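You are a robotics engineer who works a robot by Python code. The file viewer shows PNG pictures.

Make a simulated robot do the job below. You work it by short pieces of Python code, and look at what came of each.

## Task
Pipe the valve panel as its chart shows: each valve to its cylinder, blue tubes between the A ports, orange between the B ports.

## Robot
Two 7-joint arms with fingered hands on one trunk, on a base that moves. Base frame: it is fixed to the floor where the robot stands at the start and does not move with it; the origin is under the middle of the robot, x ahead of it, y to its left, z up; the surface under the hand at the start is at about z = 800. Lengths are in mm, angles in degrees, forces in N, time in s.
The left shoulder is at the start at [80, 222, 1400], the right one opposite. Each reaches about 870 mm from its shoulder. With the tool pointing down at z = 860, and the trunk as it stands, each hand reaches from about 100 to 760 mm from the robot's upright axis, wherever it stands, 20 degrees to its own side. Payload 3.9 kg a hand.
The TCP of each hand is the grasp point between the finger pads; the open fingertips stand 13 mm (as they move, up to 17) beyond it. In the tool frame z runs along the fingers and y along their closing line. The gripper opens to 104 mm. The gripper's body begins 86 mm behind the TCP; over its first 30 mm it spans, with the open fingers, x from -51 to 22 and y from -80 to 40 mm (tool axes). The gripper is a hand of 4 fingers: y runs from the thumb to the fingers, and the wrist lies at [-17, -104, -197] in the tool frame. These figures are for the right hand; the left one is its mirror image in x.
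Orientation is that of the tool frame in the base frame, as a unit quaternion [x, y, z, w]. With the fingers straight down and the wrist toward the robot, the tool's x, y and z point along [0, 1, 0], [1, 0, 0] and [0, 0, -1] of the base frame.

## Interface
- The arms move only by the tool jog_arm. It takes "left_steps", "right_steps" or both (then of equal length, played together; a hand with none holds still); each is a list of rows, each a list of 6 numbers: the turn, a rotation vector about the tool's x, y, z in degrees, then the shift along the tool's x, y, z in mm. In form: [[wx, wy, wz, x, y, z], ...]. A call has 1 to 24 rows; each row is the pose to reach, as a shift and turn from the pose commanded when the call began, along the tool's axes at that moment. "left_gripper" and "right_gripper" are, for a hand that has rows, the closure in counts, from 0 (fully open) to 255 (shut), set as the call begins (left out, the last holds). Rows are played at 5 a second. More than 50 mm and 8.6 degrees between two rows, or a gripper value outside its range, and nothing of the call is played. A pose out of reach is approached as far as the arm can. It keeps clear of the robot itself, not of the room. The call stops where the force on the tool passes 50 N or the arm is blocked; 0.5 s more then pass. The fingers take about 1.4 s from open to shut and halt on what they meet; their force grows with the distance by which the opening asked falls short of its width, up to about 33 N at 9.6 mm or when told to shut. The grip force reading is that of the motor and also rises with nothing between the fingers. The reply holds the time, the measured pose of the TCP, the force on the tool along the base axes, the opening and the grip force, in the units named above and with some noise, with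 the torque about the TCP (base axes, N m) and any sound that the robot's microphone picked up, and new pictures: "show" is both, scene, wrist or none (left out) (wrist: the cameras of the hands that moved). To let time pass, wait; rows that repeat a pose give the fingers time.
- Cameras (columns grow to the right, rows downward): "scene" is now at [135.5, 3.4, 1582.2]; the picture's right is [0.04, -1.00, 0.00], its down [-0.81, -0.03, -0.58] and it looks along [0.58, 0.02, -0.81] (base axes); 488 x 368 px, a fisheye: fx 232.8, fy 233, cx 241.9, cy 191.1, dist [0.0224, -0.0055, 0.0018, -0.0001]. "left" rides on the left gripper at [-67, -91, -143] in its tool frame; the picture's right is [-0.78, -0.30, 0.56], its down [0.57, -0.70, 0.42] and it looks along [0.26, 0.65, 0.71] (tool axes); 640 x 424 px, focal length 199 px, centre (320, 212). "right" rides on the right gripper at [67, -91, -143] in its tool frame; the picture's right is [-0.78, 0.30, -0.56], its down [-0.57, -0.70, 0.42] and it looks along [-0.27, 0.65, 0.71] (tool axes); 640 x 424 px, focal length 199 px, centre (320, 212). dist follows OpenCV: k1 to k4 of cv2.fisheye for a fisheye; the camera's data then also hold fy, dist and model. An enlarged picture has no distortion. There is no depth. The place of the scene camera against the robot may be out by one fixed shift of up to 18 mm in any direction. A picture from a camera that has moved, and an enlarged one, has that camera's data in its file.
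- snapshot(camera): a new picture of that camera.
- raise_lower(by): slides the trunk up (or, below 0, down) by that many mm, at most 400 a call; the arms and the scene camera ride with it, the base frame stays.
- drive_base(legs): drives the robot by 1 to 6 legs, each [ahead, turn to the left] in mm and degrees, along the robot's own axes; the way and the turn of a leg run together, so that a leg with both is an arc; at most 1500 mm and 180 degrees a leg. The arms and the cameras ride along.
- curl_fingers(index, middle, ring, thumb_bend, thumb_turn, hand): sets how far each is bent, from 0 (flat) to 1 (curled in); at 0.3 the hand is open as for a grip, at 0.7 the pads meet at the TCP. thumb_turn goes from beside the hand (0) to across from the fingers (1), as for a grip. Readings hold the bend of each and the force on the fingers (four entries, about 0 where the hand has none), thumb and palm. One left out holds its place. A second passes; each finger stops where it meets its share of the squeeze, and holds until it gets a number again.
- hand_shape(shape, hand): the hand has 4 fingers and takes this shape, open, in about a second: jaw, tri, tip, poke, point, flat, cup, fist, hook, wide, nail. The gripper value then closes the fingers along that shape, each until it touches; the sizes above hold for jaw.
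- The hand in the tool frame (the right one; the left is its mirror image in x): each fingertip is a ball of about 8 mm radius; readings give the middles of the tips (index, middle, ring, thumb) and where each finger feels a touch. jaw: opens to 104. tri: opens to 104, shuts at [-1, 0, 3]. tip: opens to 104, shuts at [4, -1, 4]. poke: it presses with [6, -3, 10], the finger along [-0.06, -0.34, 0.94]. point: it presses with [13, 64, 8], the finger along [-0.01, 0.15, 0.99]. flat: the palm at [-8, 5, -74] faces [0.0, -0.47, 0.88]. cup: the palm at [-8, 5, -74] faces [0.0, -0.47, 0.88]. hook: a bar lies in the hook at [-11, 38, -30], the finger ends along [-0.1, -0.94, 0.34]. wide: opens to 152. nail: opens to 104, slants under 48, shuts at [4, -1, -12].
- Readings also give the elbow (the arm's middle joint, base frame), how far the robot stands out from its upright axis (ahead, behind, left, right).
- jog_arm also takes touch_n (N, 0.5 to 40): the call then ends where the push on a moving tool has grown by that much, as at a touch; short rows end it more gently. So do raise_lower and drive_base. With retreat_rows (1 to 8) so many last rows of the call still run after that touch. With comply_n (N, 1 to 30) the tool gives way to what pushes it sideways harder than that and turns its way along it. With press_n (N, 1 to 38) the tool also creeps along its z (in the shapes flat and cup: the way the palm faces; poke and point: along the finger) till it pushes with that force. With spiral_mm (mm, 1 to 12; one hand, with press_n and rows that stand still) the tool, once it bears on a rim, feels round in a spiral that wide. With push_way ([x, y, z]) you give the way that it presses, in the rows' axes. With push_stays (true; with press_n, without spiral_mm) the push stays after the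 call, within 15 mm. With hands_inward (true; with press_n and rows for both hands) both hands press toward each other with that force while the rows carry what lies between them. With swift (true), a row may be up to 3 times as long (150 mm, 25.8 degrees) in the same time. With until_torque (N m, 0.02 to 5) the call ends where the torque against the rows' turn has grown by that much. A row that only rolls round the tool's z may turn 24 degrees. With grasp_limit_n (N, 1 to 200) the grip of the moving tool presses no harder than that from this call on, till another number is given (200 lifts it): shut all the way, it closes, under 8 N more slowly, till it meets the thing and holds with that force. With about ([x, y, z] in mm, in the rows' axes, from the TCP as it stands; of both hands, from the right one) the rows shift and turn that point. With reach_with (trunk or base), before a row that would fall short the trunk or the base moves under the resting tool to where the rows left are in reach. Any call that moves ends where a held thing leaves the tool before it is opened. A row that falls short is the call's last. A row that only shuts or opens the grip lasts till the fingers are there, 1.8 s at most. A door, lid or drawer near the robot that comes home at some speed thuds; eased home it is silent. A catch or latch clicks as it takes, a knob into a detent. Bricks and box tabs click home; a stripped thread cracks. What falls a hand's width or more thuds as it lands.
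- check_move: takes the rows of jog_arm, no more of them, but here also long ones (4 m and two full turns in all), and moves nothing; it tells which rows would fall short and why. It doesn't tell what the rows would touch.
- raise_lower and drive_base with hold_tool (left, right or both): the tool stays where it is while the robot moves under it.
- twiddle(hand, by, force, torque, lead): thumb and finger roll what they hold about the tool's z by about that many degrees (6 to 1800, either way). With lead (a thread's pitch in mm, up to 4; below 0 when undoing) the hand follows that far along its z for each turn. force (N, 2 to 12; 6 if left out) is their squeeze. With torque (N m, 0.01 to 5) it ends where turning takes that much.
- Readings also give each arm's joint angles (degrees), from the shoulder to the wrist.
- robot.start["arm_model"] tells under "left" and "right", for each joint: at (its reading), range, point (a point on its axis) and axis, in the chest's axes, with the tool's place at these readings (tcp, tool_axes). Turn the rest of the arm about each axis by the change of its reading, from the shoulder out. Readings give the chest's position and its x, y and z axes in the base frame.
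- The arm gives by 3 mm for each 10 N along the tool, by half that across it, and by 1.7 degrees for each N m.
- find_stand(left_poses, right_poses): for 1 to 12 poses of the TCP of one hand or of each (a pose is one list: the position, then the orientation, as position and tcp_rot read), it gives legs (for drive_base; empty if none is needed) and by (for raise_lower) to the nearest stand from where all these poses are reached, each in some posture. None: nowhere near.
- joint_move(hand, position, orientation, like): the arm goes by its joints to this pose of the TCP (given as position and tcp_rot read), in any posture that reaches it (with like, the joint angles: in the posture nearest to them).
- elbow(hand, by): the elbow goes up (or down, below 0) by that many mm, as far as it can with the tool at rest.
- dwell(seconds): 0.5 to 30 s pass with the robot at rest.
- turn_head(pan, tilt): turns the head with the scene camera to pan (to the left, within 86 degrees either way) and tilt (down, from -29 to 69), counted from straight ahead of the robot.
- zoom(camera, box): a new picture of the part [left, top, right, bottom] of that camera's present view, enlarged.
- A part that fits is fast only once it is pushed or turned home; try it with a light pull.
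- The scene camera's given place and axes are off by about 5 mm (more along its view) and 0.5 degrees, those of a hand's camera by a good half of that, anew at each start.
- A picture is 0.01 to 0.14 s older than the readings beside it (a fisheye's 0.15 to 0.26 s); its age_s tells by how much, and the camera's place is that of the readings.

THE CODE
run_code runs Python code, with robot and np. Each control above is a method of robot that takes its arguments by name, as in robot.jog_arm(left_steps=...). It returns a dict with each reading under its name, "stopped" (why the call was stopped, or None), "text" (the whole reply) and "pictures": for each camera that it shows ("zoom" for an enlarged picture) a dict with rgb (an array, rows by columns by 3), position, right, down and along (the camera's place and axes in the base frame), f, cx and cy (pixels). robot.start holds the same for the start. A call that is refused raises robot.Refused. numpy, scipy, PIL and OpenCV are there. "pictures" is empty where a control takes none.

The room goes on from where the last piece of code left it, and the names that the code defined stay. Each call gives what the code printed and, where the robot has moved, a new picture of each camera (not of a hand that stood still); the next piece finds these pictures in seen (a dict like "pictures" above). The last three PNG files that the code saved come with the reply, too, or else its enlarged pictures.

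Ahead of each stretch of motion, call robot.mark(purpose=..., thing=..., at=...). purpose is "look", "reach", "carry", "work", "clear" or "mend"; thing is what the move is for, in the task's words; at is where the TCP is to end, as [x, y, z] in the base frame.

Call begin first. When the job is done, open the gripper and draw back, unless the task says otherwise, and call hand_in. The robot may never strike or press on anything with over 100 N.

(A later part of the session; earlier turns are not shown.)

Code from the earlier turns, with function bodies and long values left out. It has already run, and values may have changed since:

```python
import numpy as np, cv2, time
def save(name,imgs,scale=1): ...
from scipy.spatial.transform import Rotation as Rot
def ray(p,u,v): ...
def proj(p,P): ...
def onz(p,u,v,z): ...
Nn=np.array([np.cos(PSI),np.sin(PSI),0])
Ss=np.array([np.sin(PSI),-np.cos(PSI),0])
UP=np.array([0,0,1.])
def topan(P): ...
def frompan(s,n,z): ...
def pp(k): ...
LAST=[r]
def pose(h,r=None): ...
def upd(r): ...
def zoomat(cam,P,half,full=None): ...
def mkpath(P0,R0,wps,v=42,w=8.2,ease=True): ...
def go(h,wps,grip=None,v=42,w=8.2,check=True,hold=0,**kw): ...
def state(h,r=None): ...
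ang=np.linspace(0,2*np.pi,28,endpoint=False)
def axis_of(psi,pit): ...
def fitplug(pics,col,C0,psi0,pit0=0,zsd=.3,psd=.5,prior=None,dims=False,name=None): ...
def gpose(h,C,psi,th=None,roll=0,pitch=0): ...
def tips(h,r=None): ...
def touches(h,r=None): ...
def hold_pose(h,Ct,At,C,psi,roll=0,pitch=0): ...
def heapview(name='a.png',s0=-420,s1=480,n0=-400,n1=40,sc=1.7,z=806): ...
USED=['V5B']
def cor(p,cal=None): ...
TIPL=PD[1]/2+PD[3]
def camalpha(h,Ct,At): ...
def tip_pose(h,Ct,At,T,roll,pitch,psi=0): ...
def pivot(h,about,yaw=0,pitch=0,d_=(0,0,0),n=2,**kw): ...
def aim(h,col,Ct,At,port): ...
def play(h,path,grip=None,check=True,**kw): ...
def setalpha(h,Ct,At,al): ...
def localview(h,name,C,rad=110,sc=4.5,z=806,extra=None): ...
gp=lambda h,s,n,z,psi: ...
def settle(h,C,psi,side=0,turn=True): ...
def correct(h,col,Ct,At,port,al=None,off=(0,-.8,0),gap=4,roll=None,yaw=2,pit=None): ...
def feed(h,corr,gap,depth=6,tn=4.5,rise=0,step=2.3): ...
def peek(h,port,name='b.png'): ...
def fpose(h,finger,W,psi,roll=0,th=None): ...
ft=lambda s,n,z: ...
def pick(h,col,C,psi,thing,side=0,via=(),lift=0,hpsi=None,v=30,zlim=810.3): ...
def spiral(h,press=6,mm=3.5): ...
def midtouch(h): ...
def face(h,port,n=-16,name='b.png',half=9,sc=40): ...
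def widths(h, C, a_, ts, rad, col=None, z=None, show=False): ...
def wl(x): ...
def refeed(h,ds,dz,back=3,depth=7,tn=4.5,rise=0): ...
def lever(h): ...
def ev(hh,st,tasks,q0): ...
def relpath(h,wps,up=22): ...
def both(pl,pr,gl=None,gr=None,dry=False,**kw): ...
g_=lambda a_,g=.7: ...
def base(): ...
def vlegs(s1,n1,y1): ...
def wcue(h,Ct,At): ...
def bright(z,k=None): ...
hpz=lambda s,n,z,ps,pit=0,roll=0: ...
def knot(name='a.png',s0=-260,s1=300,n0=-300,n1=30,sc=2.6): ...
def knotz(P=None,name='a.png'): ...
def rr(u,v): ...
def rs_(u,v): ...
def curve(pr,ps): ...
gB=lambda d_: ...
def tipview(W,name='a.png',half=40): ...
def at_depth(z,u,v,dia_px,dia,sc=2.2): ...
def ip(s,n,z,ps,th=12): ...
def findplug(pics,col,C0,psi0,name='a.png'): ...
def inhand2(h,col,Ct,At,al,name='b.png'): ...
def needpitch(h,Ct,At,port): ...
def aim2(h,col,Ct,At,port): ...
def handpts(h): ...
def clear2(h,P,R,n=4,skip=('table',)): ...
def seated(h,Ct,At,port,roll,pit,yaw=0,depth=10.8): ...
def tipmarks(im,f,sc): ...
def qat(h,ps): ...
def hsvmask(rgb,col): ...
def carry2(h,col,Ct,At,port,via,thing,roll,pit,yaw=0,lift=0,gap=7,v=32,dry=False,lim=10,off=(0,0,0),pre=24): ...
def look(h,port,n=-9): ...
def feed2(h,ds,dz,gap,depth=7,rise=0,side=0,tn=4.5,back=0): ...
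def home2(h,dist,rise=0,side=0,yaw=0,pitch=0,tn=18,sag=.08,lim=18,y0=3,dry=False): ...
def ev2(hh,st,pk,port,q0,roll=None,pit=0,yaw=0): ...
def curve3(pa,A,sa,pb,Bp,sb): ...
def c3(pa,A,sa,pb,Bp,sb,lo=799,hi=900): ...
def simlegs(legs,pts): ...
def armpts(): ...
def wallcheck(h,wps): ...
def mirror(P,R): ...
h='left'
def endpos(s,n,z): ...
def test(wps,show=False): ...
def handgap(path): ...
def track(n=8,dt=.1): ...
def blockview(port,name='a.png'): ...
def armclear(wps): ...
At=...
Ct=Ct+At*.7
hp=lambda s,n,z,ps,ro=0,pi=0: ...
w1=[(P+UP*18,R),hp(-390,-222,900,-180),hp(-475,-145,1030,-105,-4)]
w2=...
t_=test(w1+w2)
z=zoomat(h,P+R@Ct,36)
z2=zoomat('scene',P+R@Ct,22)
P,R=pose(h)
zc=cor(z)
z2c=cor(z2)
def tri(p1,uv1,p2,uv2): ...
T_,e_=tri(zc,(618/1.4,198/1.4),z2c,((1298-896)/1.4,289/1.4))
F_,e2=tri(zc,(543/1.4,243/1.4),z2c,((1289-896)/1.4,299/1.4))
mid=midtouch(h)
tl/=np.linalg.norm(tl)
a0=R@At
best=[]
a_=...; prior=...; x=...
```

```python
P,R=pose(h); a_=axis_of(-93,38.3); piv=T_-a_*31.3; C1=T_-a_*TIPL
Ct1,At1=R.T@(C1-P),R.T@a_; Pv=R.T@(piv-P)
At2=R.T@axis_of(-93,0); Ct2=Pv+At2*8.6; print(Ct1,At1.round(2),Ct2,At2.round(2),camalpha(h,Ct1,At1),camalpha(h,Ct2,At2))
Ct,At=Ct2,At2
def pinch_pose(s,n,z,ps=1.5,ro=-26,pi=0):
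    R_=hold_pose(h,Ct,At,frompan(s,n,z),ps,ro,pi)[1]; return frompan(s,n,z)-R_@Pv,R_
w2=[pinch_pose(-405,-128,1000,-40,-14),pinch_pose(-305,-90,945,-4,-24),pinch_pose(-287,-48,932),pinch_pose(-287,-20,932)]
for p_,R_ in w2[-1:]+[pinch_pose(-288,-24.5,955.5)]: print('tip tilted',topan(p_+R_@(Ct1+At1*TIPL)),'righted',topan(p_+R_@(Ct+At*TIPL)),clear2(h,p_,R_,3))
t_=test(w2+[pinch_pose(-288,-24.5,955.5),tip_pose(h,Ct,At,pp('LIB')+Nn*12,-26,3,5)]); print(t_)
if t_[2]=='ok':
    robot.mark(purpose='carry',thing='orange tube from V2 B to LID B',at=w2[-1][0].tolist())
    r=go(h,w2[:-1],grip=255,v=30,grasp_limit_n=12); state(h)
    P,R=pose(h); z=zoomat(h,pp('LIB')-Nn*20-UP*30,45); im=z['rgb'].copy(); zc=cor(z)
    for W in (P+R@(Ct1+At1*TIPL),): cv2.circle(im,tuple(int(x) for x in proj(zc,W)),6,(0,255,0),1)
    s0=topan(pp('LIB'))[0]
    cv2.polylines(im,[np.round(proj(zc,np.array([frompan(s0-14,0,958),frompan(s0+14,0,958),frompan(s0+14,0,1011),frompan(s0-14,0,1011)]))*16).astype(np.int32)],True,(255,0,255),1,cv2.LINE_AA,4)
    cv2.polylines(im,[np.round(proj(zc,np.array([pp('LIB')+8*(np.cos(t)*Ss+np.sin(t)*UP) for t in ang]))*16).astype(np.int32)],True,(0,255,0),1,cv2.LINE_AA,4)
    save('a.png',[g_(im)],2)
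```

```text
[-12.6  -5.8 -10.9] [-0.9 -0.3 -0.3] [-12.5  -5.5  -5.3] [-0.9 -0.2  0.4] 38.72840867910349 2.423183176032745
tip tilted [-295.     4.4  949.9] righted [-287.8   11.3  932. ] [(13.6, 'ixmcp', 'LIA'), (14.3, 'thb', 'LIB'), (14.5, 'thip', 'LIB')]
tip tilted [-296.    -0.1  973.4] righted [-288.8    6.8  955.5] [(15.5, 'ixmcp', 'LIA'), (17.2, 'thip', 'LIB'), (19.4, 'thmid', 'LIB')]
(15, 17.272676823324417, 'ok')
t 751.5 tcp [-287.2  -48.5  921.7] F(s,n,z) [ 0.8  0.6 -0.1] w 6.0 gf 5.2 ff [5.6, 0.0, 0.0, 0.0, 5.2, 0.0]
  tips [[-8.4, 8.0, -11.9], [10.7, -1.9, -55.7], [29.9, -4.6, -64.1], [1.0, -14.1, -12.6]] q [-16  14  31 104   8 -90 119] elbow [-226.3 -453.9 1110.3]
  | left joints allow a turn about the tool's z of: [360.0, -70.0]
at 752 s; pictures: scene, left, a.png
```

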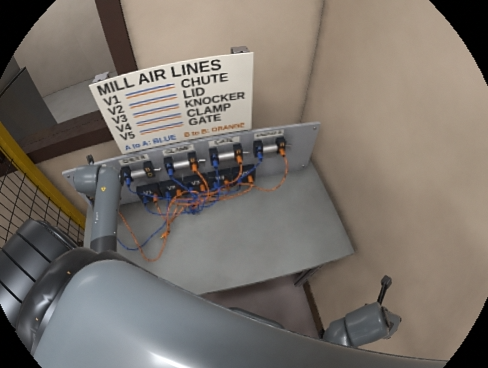

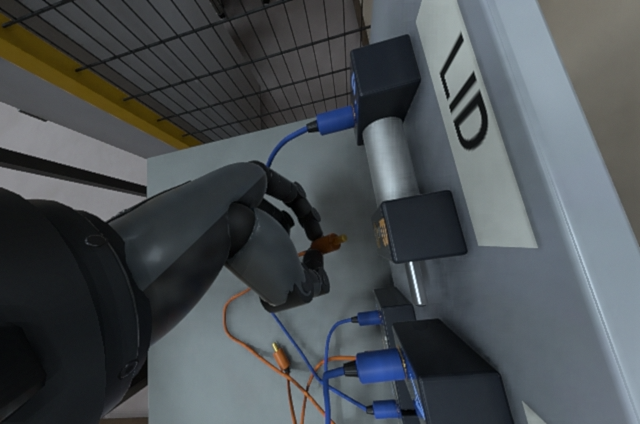

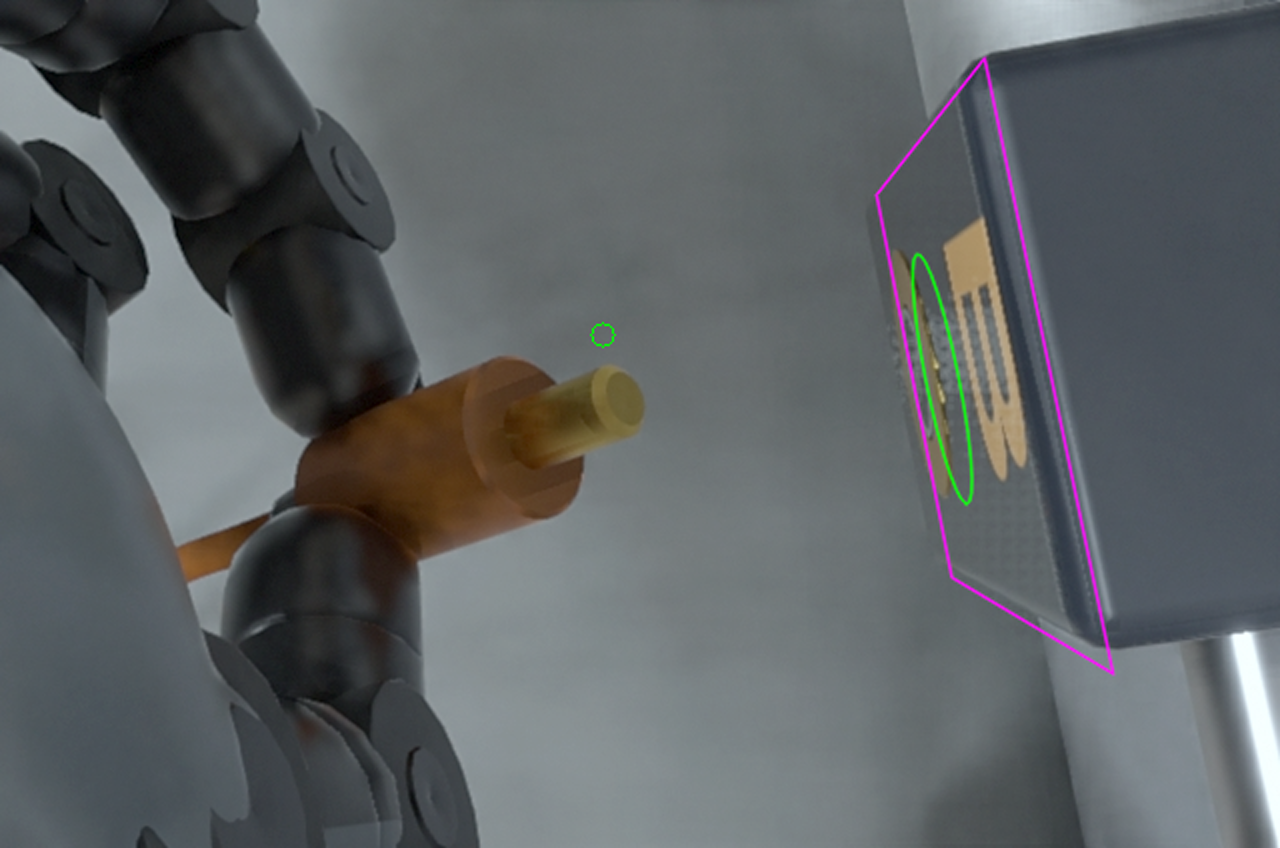

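```python
robot.mark(purpose='mend',thing='orange plug turned in the pinch: level it against the LID B block',at=pinch_pose(-289,-25,955)[0].tolist())
P,R=pose(h)
path=[pinch_pose(-288,-36,931),pinch_pose(-289,-22,931)]
r=play(h,path,check=False)
path=[pinch_pose(-289,-21-4.5*k,931+24*k) for k in np.linspace(0,1,7)[1:]]
r=play(h,path,check=False,touch_n=4); state(h); print(topan(midtouch(h)))
z=zoomat(h,pp('LIB')-Nn*16-UP*20,36); save('a.png',[g_(z['rgb'],.6)],1.8)
```

```text
t 754.2 tcp [-287.2  -27.9  942.1] F(s,n,z) [ 0.4 -0.5 -1.3] w 5.5 gf 10.7 ff [6.9, 0.0, 0.0, 0.0, 6.4, 0.1]
  tips [[-8.6, 8.8, -11.3], [10.8, -2.1, -57.3], [29.9, -4.6, -64.1], [1.0, -14.1, -12.6]] q [-13  17  32 103  10 -93 119] elbow [-235.3 -431.4 1111.8]
  | left joints allow a turn about the tool's z of: [360.0, -60.0]
[-289.3  -24.4  950. ]
at 754 s; pictures: scene, left, a.png
```

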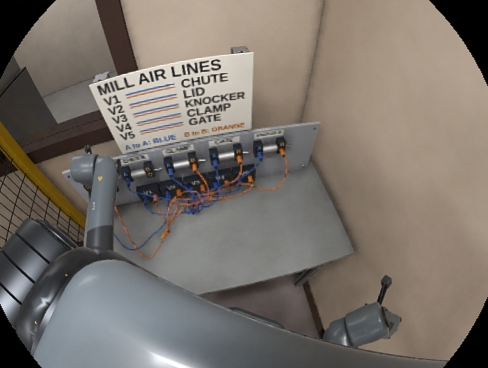

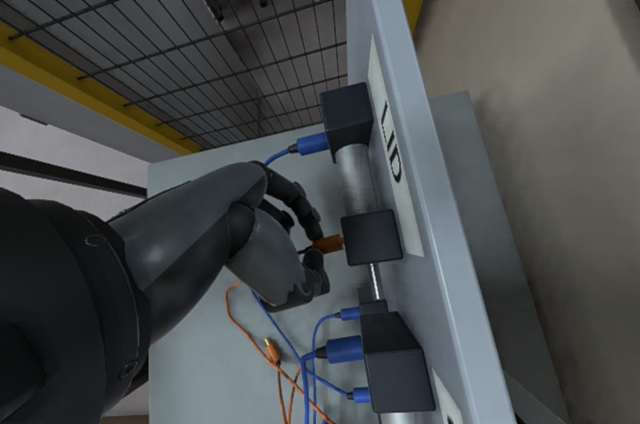

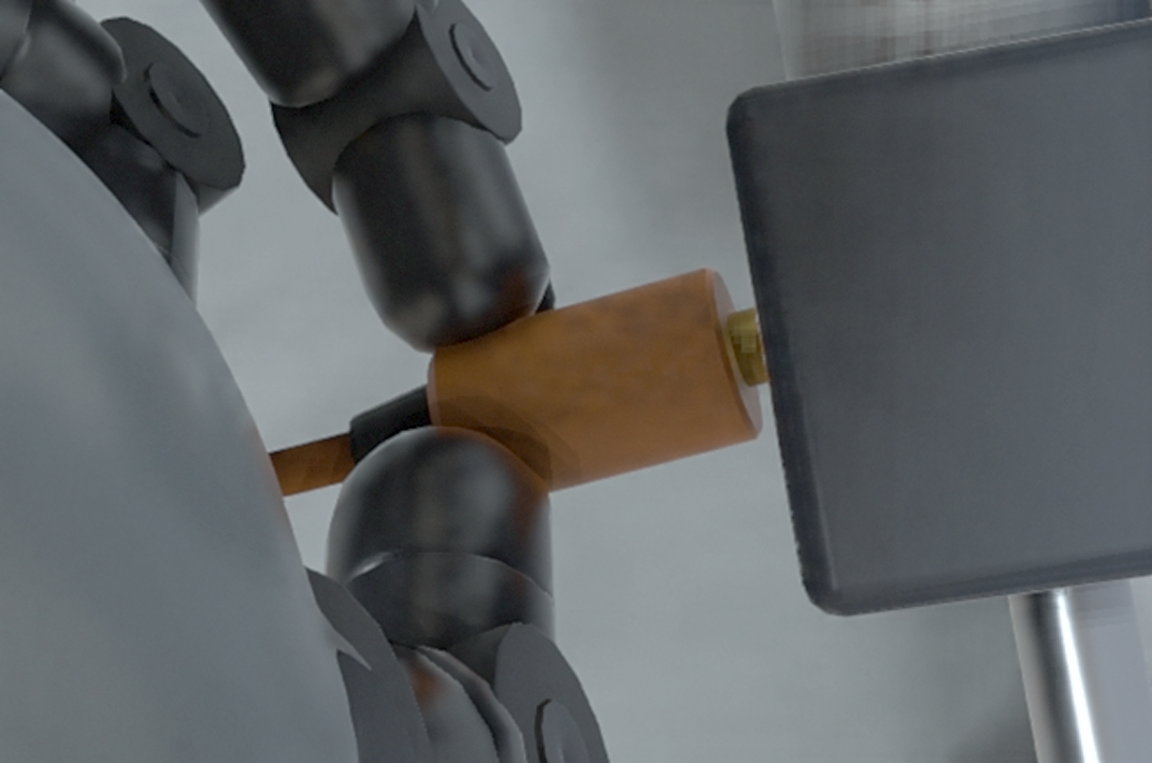

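```python
print(touches(h)); P,R=pose(h); m0=topan(midtouch(h))
robot.mark(purpose='carry',thing='orange tube from V2 B to LID B',at=(P-Nn*13+UP*23).tolist())
pts=[(0,-3,1.5),(0,-9,2.2),(0,-15,5),(0,-16,15),(0,-14,22.5)]
r=upd(robot.jog_arm(**{h+'_steps':[np.r_[0,0,0,R.T@(Ss*a+Nn*b+UP*c)].tolist() for a,b,c in pts]})); state(h); print(touches(h)); look(h,'LIB'); face(h,'LIB',n=-17,name='b.png')
```

```text
[[-295.1, -23.5, 946.8], None, None, [-283.5, -25.4, 953.3]]
t 755.7 tcp [-286.2  -42.   965.4] F(s,n,z) [-0.3  0.1 -0.3] w 4.9 gf 6.1 ff [6.2, 0.0, 0.1, 0.0, 6.0, 0.0]
  tips [[-7.7, 8.6, -11.5], [10.8, -2.1, -57.3], [29.9, -4.6, -64.1], [1.0, -14.1, -12.6]] q [-15  16  33 109  10 -96 119] elbow [-231.6 -446.3 1108.9]
  | left joints allow a turn about the tool's z of: [360.0, -60.0]
[[-294.3, -39.4, 970.5], None, None, [-283.3, -40.3, 976.6]]
port [-289.9   -0.2  975.3] cam [-290.7  -11.7 1145. ] view dir (s,z) [-0.01, 1.0] midtouch [-288.8  -39.9  973.5] level alpha at n=-7: -1.6, n=-18: 2.1
cam [-290.7  -11.7 1145. ] level alpha at n -17 1.8
at 756 s; pictures: scene, left, a.png, b.png
```

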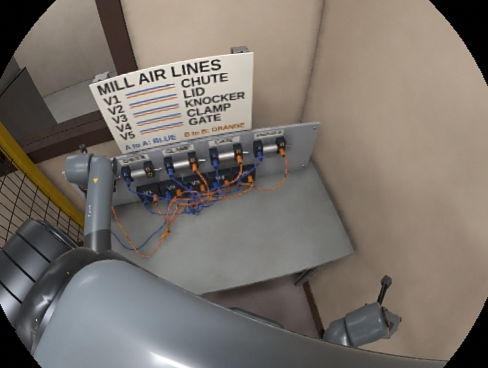

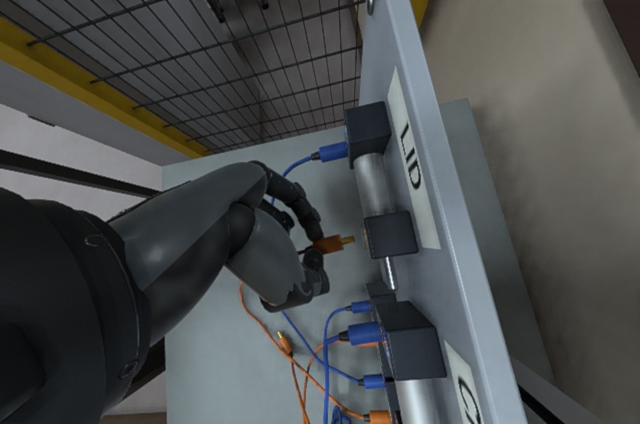

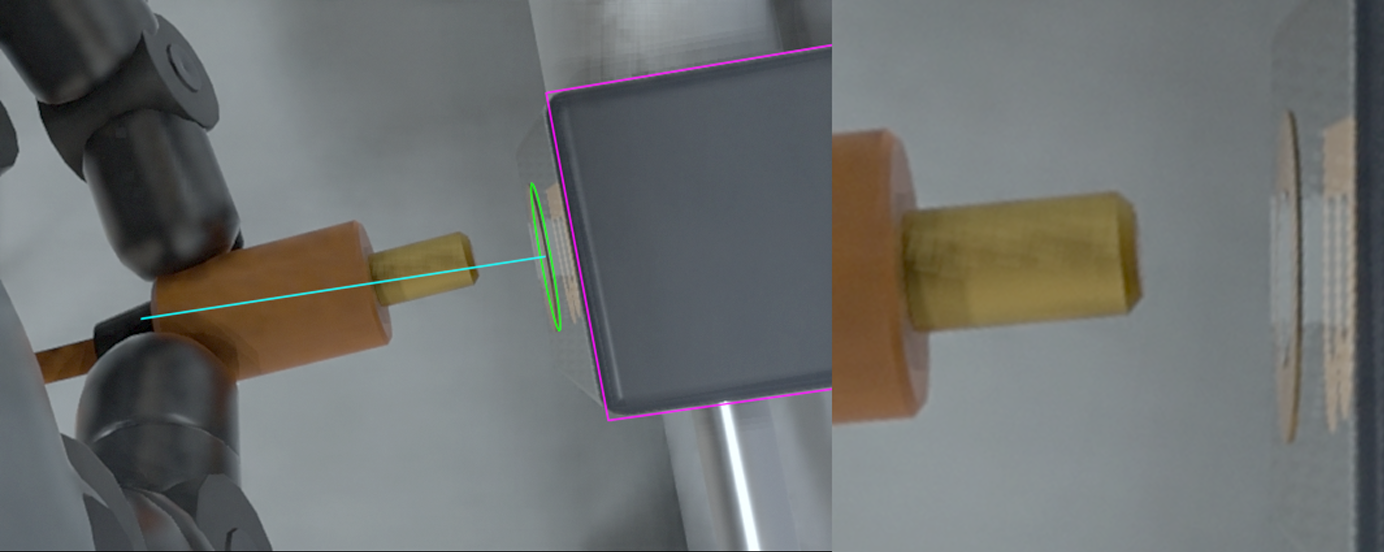

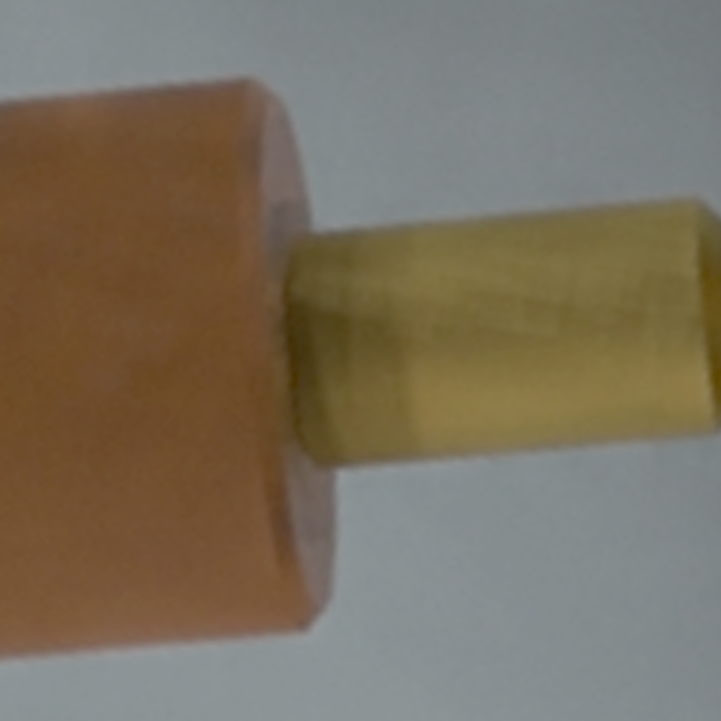

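```python
P,R=pose(h); tip=frompan(-291.1,-7.5,976.3)
robot.mark(purpose='work',thing='orange plug into LID B',at=(P+Nn*19).tolist())
pivot(h,tip,yaw=-3,pitch=-1,d_=(1.1,4.2,-.3),n=2); look(h,'LIB')
```

```text
t 756.5 tcp [-288.2  -37.8  965.5] F(s,n,z) [-0.7 -0.4 -0.3] w 5.1 gf 5.5 ff [6.1, 0.0, 0.1, 0.1, 5.9, 0.0]
  tips [[-7.7, 8.6, -11.5], [11.4, -2.0, -56.3], [29.9, -4.6, -64.1], [1.0, -14.1, -12.6]] q [-15  18  33 107  12 -97 116] elbow [-238.5 -434.3 1112.1]
  | left joints allow a turn about the tool's z of: [360.0, -30.0]
moved [-2.   4.1  0.1] [[-295.1, -34.3, 972.1], None, None, [-284.3, -35.6, 977.2]]
port [-289.9   -0.2  975.3] cam [-291.3   -4.8 1142.4] view dir (s,z) [-0.01, 1.0] midtouch [-289.7  -34.9  974.7] level alpha at n=-7: 0.7, n=-18: 4.5
at 756 s; pictures: scene, a.png
```

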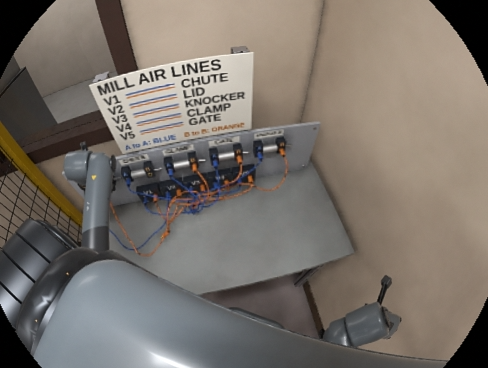

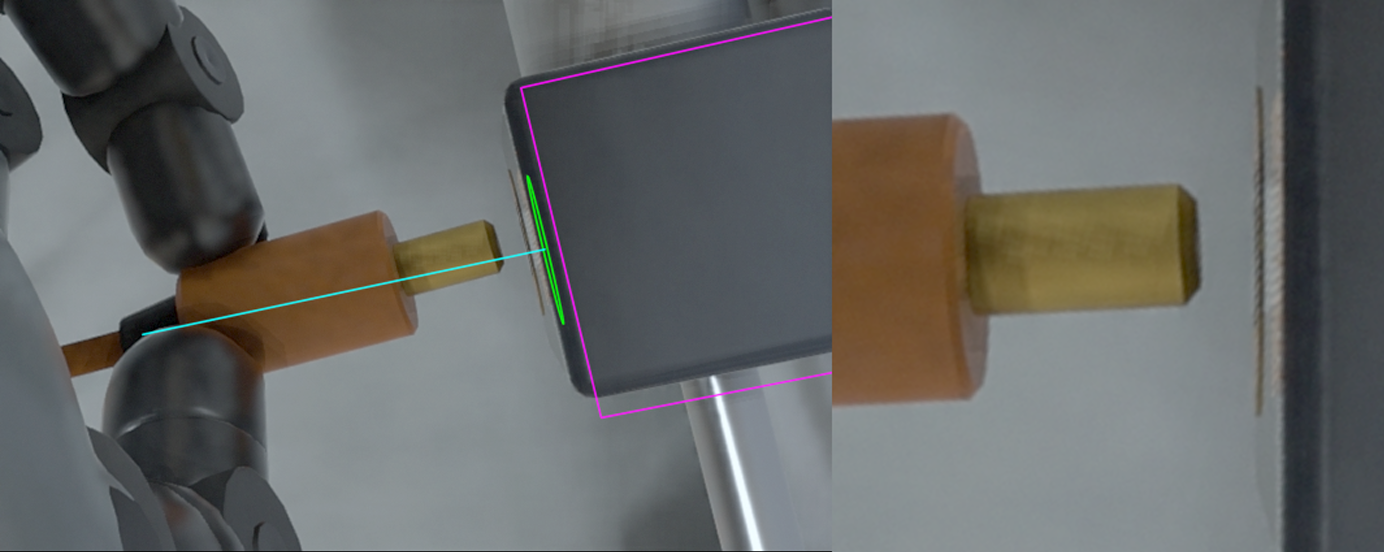

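```python
d_=feed2(h,.3,0,2.9,depth=7,rise=.8,side=-.5); print(d_); look(h,'LIB')
```

```text
t 758.0 tcp [-289.6  -30.4  967.7] F(s,n,z) [-0.7 -3.6 -1.2] w 5.3 gf 12.2 ff [8.4, 0.1, 0.0, 0.0, 7.8, 0.0]
  tips [[-7.7, 8.6, -11.5], [11.3, -2.2, -56.6], [29.9, -4.6, -64.1], [1.0, -13.6, -12.8]] q [-14  19  33 106  13 -97 116] elbow [-242.2 -431.5 1113.9]
  | left joints allow a turn about the tool's z of: [360.0, -60.0]
moved [-1.4  7.4  2.2] [[-297.6, -28.0, 973.7], None, None, [-286.2, -28.3, 980.2]]
4.523374061585704
port [-289.9   -0.2  975.3] cam [-292.2    3.6 1145.2] view dir (s,z) [-0.01, 1.0] midtouch [-291.9  -28.2  977. ] level alpha at n=-7: 3.6, n=-18: 7.3
at 758 s; pictures: scene, left, a.png
```

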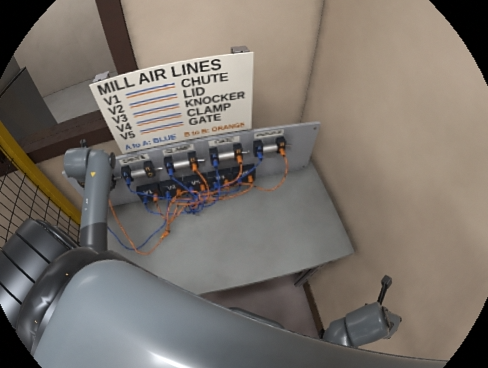

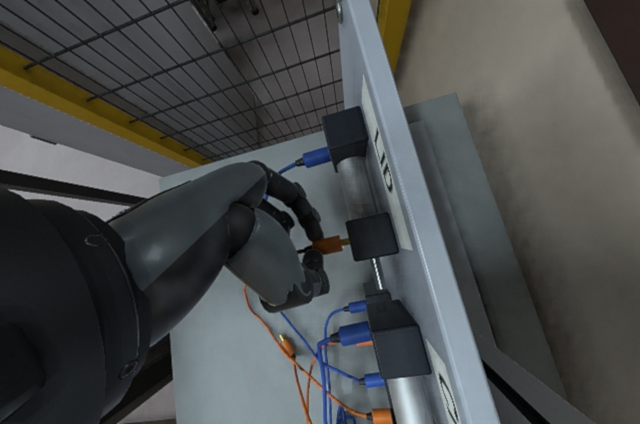

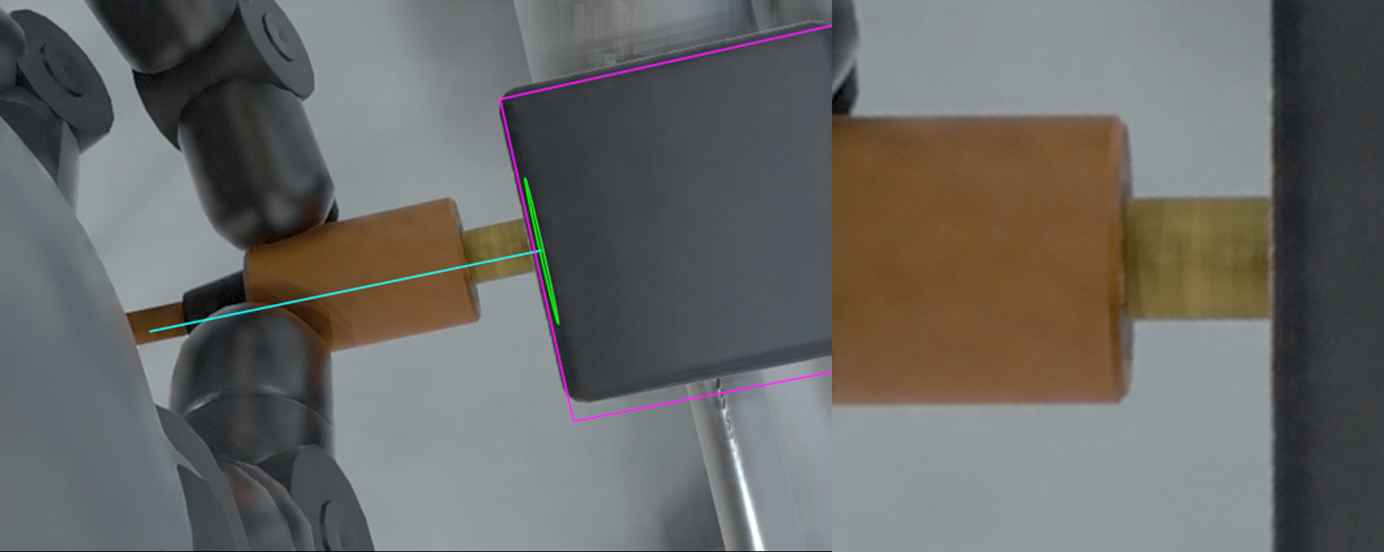

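```python
ok=home2(h,16,rise=-.9,side=.5,yaw=4,pitch=1,tn=14); print(ok); look(h,'LIB')
```

```text
ok end clear [(12.3, 'thip', 'LIB'), (15.1, 'ixpip', 'LIA'), (17.4, 'thmid', 'LIB')]
t 760.1 tcp [-288.8  -19.1  967.7] F(s,n,z) [  1.2 -12.6  -1.7] w 3.4 gf 18.4 ff [17.4, 0.0, 0.0, 0.0, 17.4, 0.0]
  tips [[-7.7, 8.6, -11.5], [11.3, -2.2, -56.6], [29.9, -4.6, -64.1], [2.1, -11.2, -14.5]] q [-11  20  33 104  11 -97 120] elbow [-230.8 -419.6 1108.5]
  | left joints allow a turn about the tool's z of: [360.0, -60.0]
  | heard: snap
moved [ 0.7 11.3  0. ] turn [0.9 0.  4.1] [[-296.4, -18.4, 971.7], None, None, [-286.9, -20.5, 978.2]]
F [  1.2 -12.6  -1.7] T [0.04, -0.01, 0.01] acts at (ds,dz) from tcp -1.0 3.0
True
port [-289.9   -0.2  975.3] cam [-294.6   12.8 1145.4] view dir (s,z) [-0.03, 1.0] midtouch [-291.7  -19.5  975. ] level alpha at n=-7: 6.7, n=-18: 10.4
at 760 s; pictures: scene, left, a.png
```

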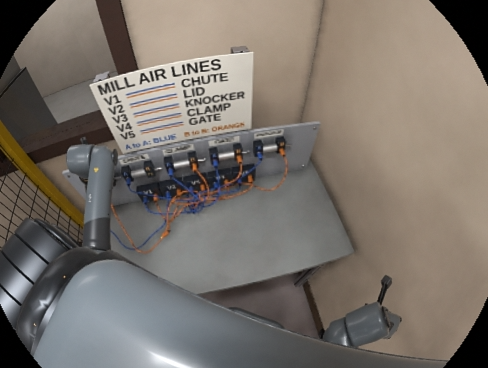

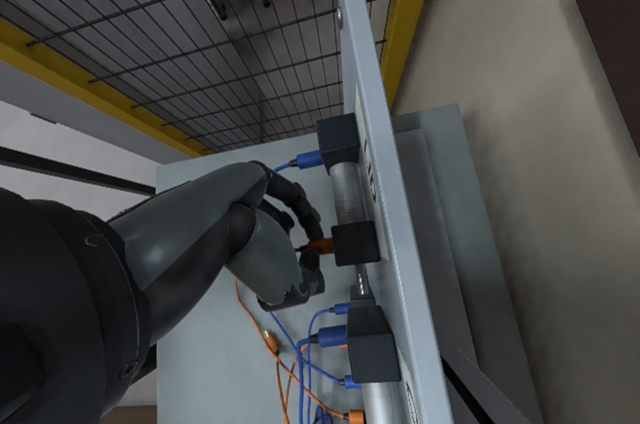

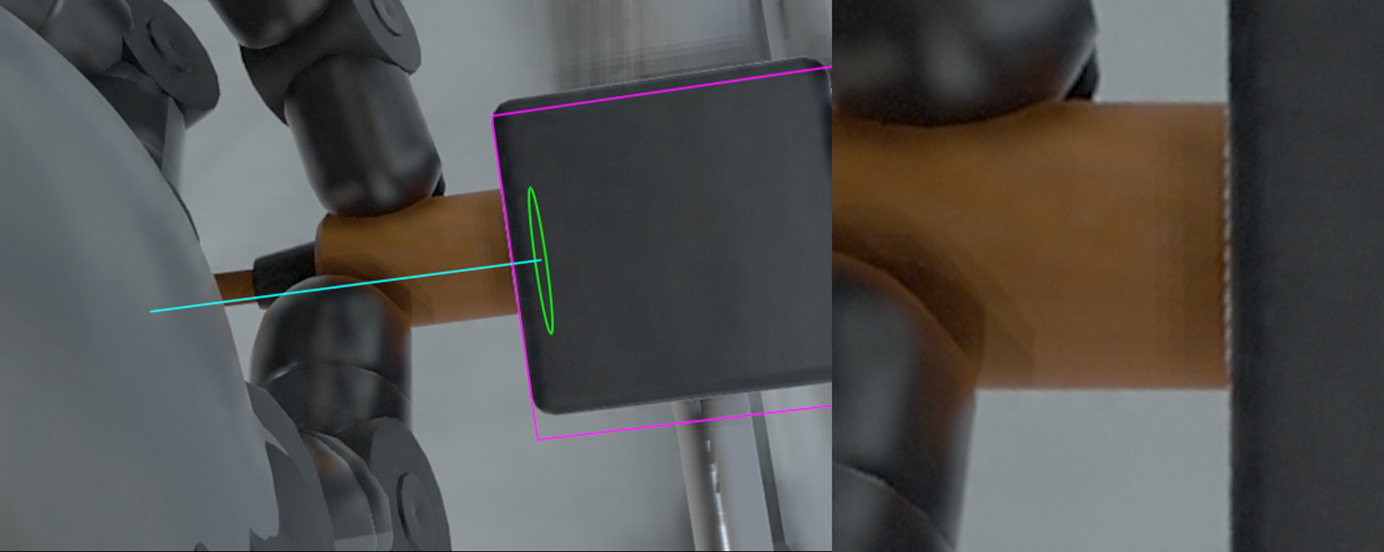

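```python
P,R=pose(h); F=np.array(LAST[0][h+'_ft_force']); d_=Nn*((F@Nn)*.58-4)+(F-Nn*(F@Nn))*.35
r=upd(robot.jog_arm(**{h+'_steps':[np.r_[0,0,0,R.T@d_*k].tolist() for k in(.6,1)]})); state(h); m=topan(pose(h)[0])-topan(P); print(m)
if m[1]>-6.5: USED.append('LIB')
heapview('a.png',s0=-380,s1=40,n0=-280,n1=40,sc=3.2)
z=zoomat(h,frompan(-150,-125,807),50); save('b.png',[g_(z['rgb'])],1.7)
```

```text
t 761.0 tcp [-287.5  -21.8  966.7] F(s,n,z) [-1.3  3.1 -0.9] w 3.1 gf 18.1 ff [16.8, 0.0, 0.1, 0.0, 15.8, 0.1]
  tips [[-7.7, 8.6, -11.5], [11.3, -2.2, -56.6], [29.9, -4.6, -64.1], [-0.2, -12.8, -12.6]] q [-12  18  33 105  11 -96 120] elbow [-236.4 -423.8 1111.5]
  | left joints allow a turn about the tool's z of: [360.0, -60.0]
[ 1.3 -2.7 -1. ]
at 761 s; pictures: scene, a.png, b.png
```

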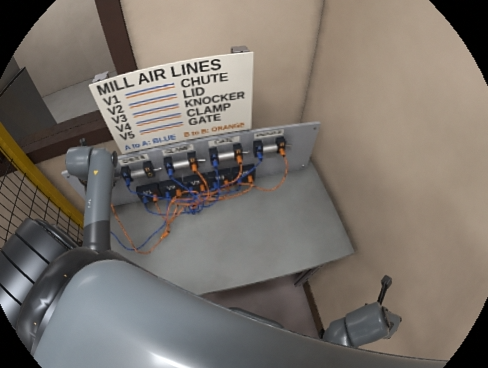

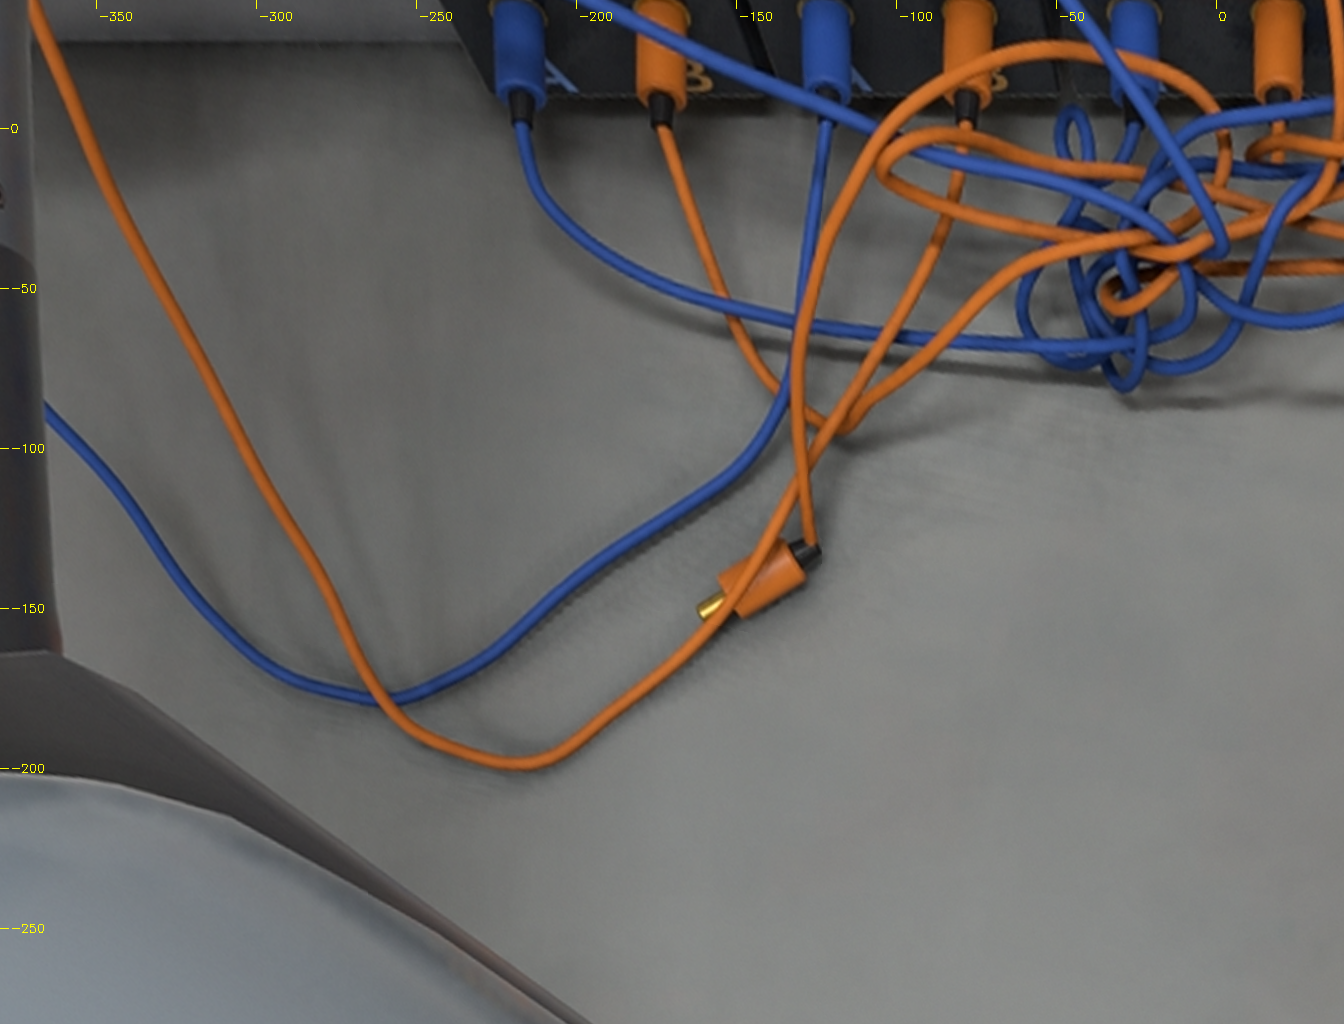

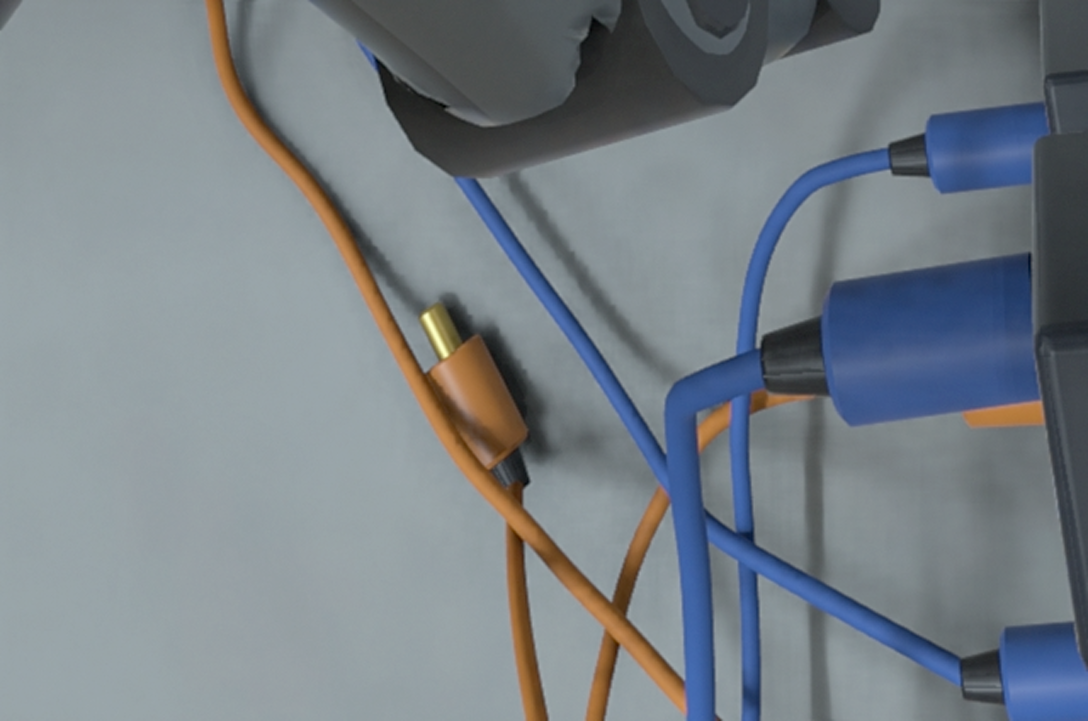

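```python
TH=22; P,R=pose(h)
rel=[(P+UP*10-Nn*13,R),(P+UP*22-Nn*52,R)]
w2=[gpose(h,frompan(-215,-140,965),-6,roll=-18),gpose(h,frompan(-135,-150,895),-12,roll=-8)]
t_=test(rel+w2); print(t_,min(clear2(h,*p,n=1)[0] for p in mkpath(*rel[-1],w2)))
robot.mark(purpose='clear',thing='orange plug in LID B',at=rel[-1][0].tolist())
r=play(h,[(P+UP*2-Nn*1,R)]+mkpath(P,R,rel,v=14,ease=False),grip=204,check=False)
robot.mark(purpose='reach',thing='orange tube from V1 B, just behind its covered plug',at=gpose(h,frompan(-118,-105,842),-12)[0].tolist())
r=go(h,w2,grip=204,v=36); state(h)
zA=zoomat(h,frompan(-112,-100,840),62); zB=zoomat('scene',frompan(-112,-100,840),26); save('a.png',[g_(zA['rgb'])],2); save('b.png',[g_(zB['rgb'])],2)
```

```text
(8, 14.609584031599908, 'ok') (54.8, 'ixdip', 'LIB')
t 764.5 tcp [-130.7 -152.6  885.7] F(s,n,z) [-0.6 -0.1  0.5] w 21.4 gf 0.0 ff [0.0, 0.0, 0.0, 0.1, 0.0, 0.0]
  tips [[-8.8, 17.4, -11.5], [10.3, -3.3, -46.6], [29.8, -7.2, -53.7], [-1.1, -18.1, -13.0]] q [-29  12  -9 114 -22 -91 144] elbow [-235.2 -526.2 1117.2]
  | left joints allow a turn about the tool's z of: [180.0, -70.0]
at 764 s; pictures: scene, left, a.png, b.png
```

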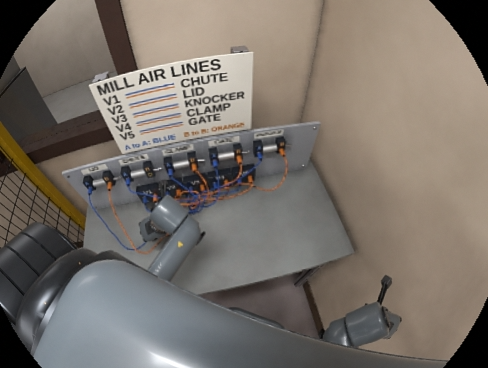

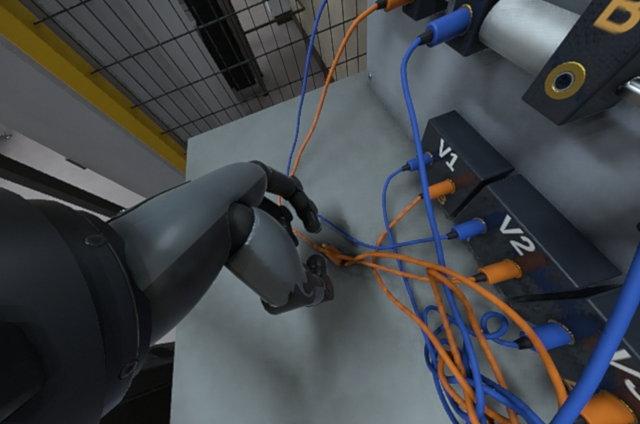

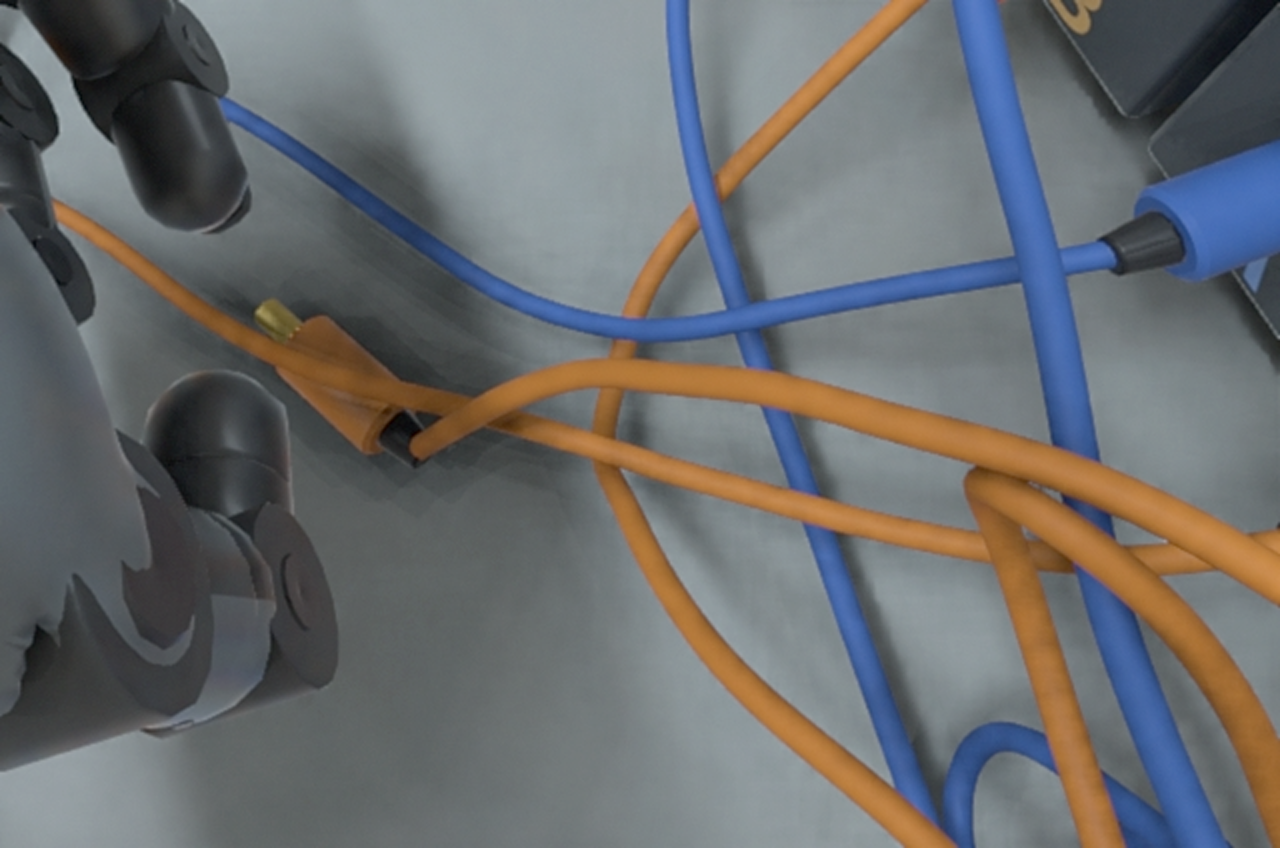

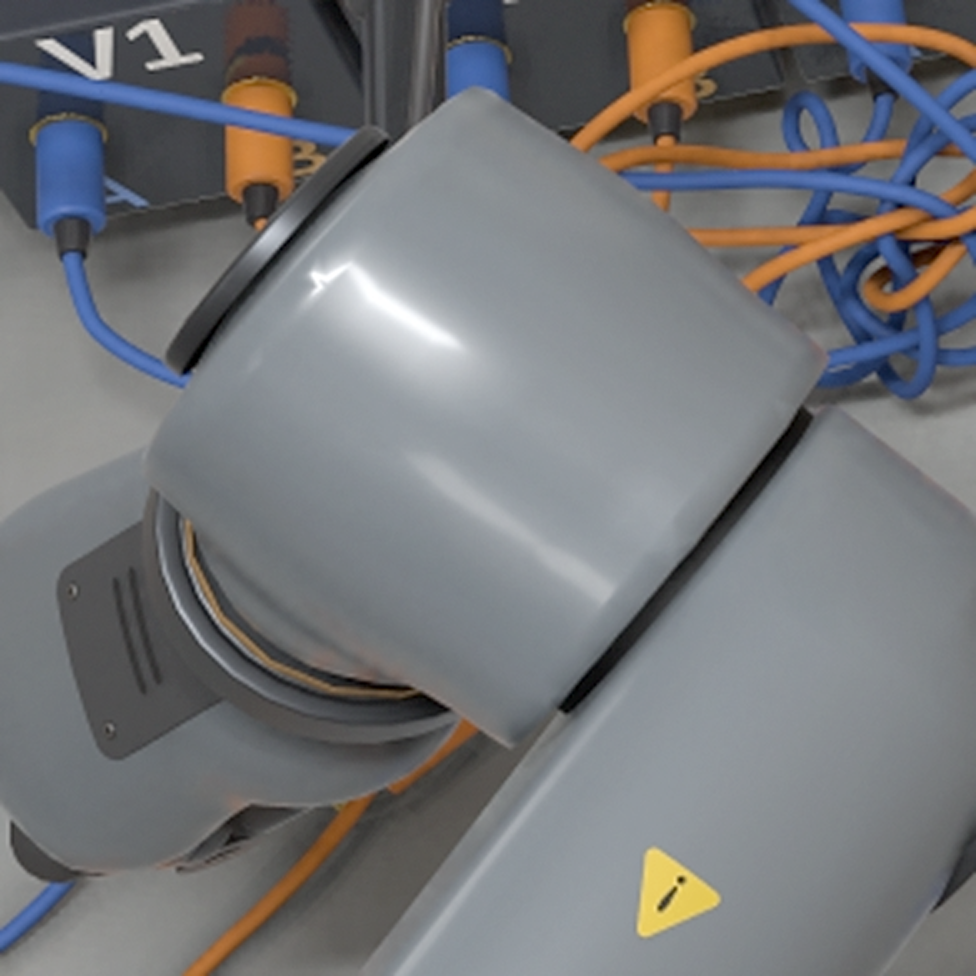

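```python
zAc=cor(zA); zLc=cor(z); Sc=cor(zB)['position']
sc_pts=np.array([frompan(-380+u/3.2,40-v/3.2,806) for u,v in [(810,548),(803,490),(798,420),(799,370),(803,320),(815,270),(828,230),(845,195),(880,130),(940,78),(1040,48)]])
Lp=np.array([(516,486),(514,540),(518,600),(526,660),(537,720)])/1.7
def dpoly(p,Q):
    d_=Q[1:]-Q[:-1]; t=np.clip(((p-Q[:-1])*d_).sum(1)/(d_*d_).sum(1),0,1); return np.linalg.norm(Q[:-1]+d_*t[:,None]-p,axis=1).min()
def tubew(im,u,v,dirv):
    nrm=np.array([-dirv[1],dirv[0]])/np.linalg.norm(dirv); t=np.arange(-16,16,.1); pts=(np.array([u,v])+t[:,None]*nrm).astype(np.float32)
    a=cv2.remap(im.astype(np.float32),pts[None,:,0],pts[None,:,1],cv2.INTER_LINEAR)[0]; c=(a[:,0]-a[:,2])/(a[:,0]+a[:,2]+1); m=c>.5*c[150:170].mean(); i=j=160
    while i>0 and m[i]: i-=1
    while j<len(m)-1 and m[j]: j+=1
    return (j-i)*.1
HP=np.array([(428,443),(480,408),(540,383),(580,375),(660,375),(700,379),(830,405),(900,424),(1000,455)])/2
LEG=[]
for i,(u,v) in enumerate(HP):
    zs=np.arange(806,930,1.); Ws=[onz(zAc,u,v,zz) for zz in zs]
    e1=[dpoly((Sc+(W-Sc)*(806-Sc[2])/(W[2]-Sc[2])),sc_pts) for W in Ws]; e2=[dpoly(proj(zLc,W),Lp) for W in Ws]
    dv=HP[min(i+1,len(HP)-1)]-HP[max(i-1,0)]; w_=tubew(zA['rgb'],u,v,dv); W=Ws[int(np.argmin(e1))]; depth=(W-zAc['position'])@zAc['along']
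    print((u*2,v*2),'scene',topan(W).round(),round(min(e1),1),'| LIB view',topan(Ws[int(np.argmin(e2))]).round(),round(min(e2),1),'| width px',round(w_,1),'dia at scene depth',round(w_*depth/zA['f'],2)); LEG.append(W)
```

```text
(np.float64(428.0), np.float64(443.0)) scene [-106. -131.  906.] 0.0 | LIB view [-125. -131.  816.] 0.2 | width px 13.9 dia at scene depth 2.98
(np.float64(480.0), np.float64(408.0)) scene [-117. -123.  862.] 0.3 | LIB view [-122. -122.  841.] 0.4 | width px 18.1 dia at scene depth 5.05
(np.float64(540.0), np.float64(383.0)) scene [-122. -112.  843.] 0.5 | LIB view [-118. -113.  859.] 0.8 | width px 14.0 dia at scene depth 4.29
(np.float64(580.0), np.float64(375.0)) scene [-119. -107.  851.] 0.0 | LIB view [-116. -109.  868.] 0.8 | width px 14.1 dia at scene depth 4.14
(np.float64(660.0), np.float64(375.0)) scene [-109. -101.  883.] 0.0 | LIB view [-112.  -99.  869.] 34.3 | width px 15.8 dia at scene depth 3.87
(np.float64(700.0), np.float64(379.0)) scene [-106.  -99.  890.] 0.1 | LIB view [-110.  -94.  869.] 51.1 | width px 16.5 dia at scene depth 3.85
(np.float64(830.0), np.float64(405.0)) scene [-96. -90. 904.] 0.1 | LIB view [-102.  -81.  868.] 106.1 | width px 17.5 dia at scene depth 3.64
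(np.float64(900.0), np.float64(424.0)) scene [-92. -86. 908.] 0.0 | LIB view [-97. -73. 867.] 135.4 | width px 18.4 dia at scene depth 3.67
(np.float64(1000.0), np.float64(455.0)) scene [-86. -81. 914.] 0.1 | LIB view [-90. -64. 865.] 176.9 | width px 28.0 dia at scene depth 5.24
at 764 s; pictures: none, as the robot has not moved
```

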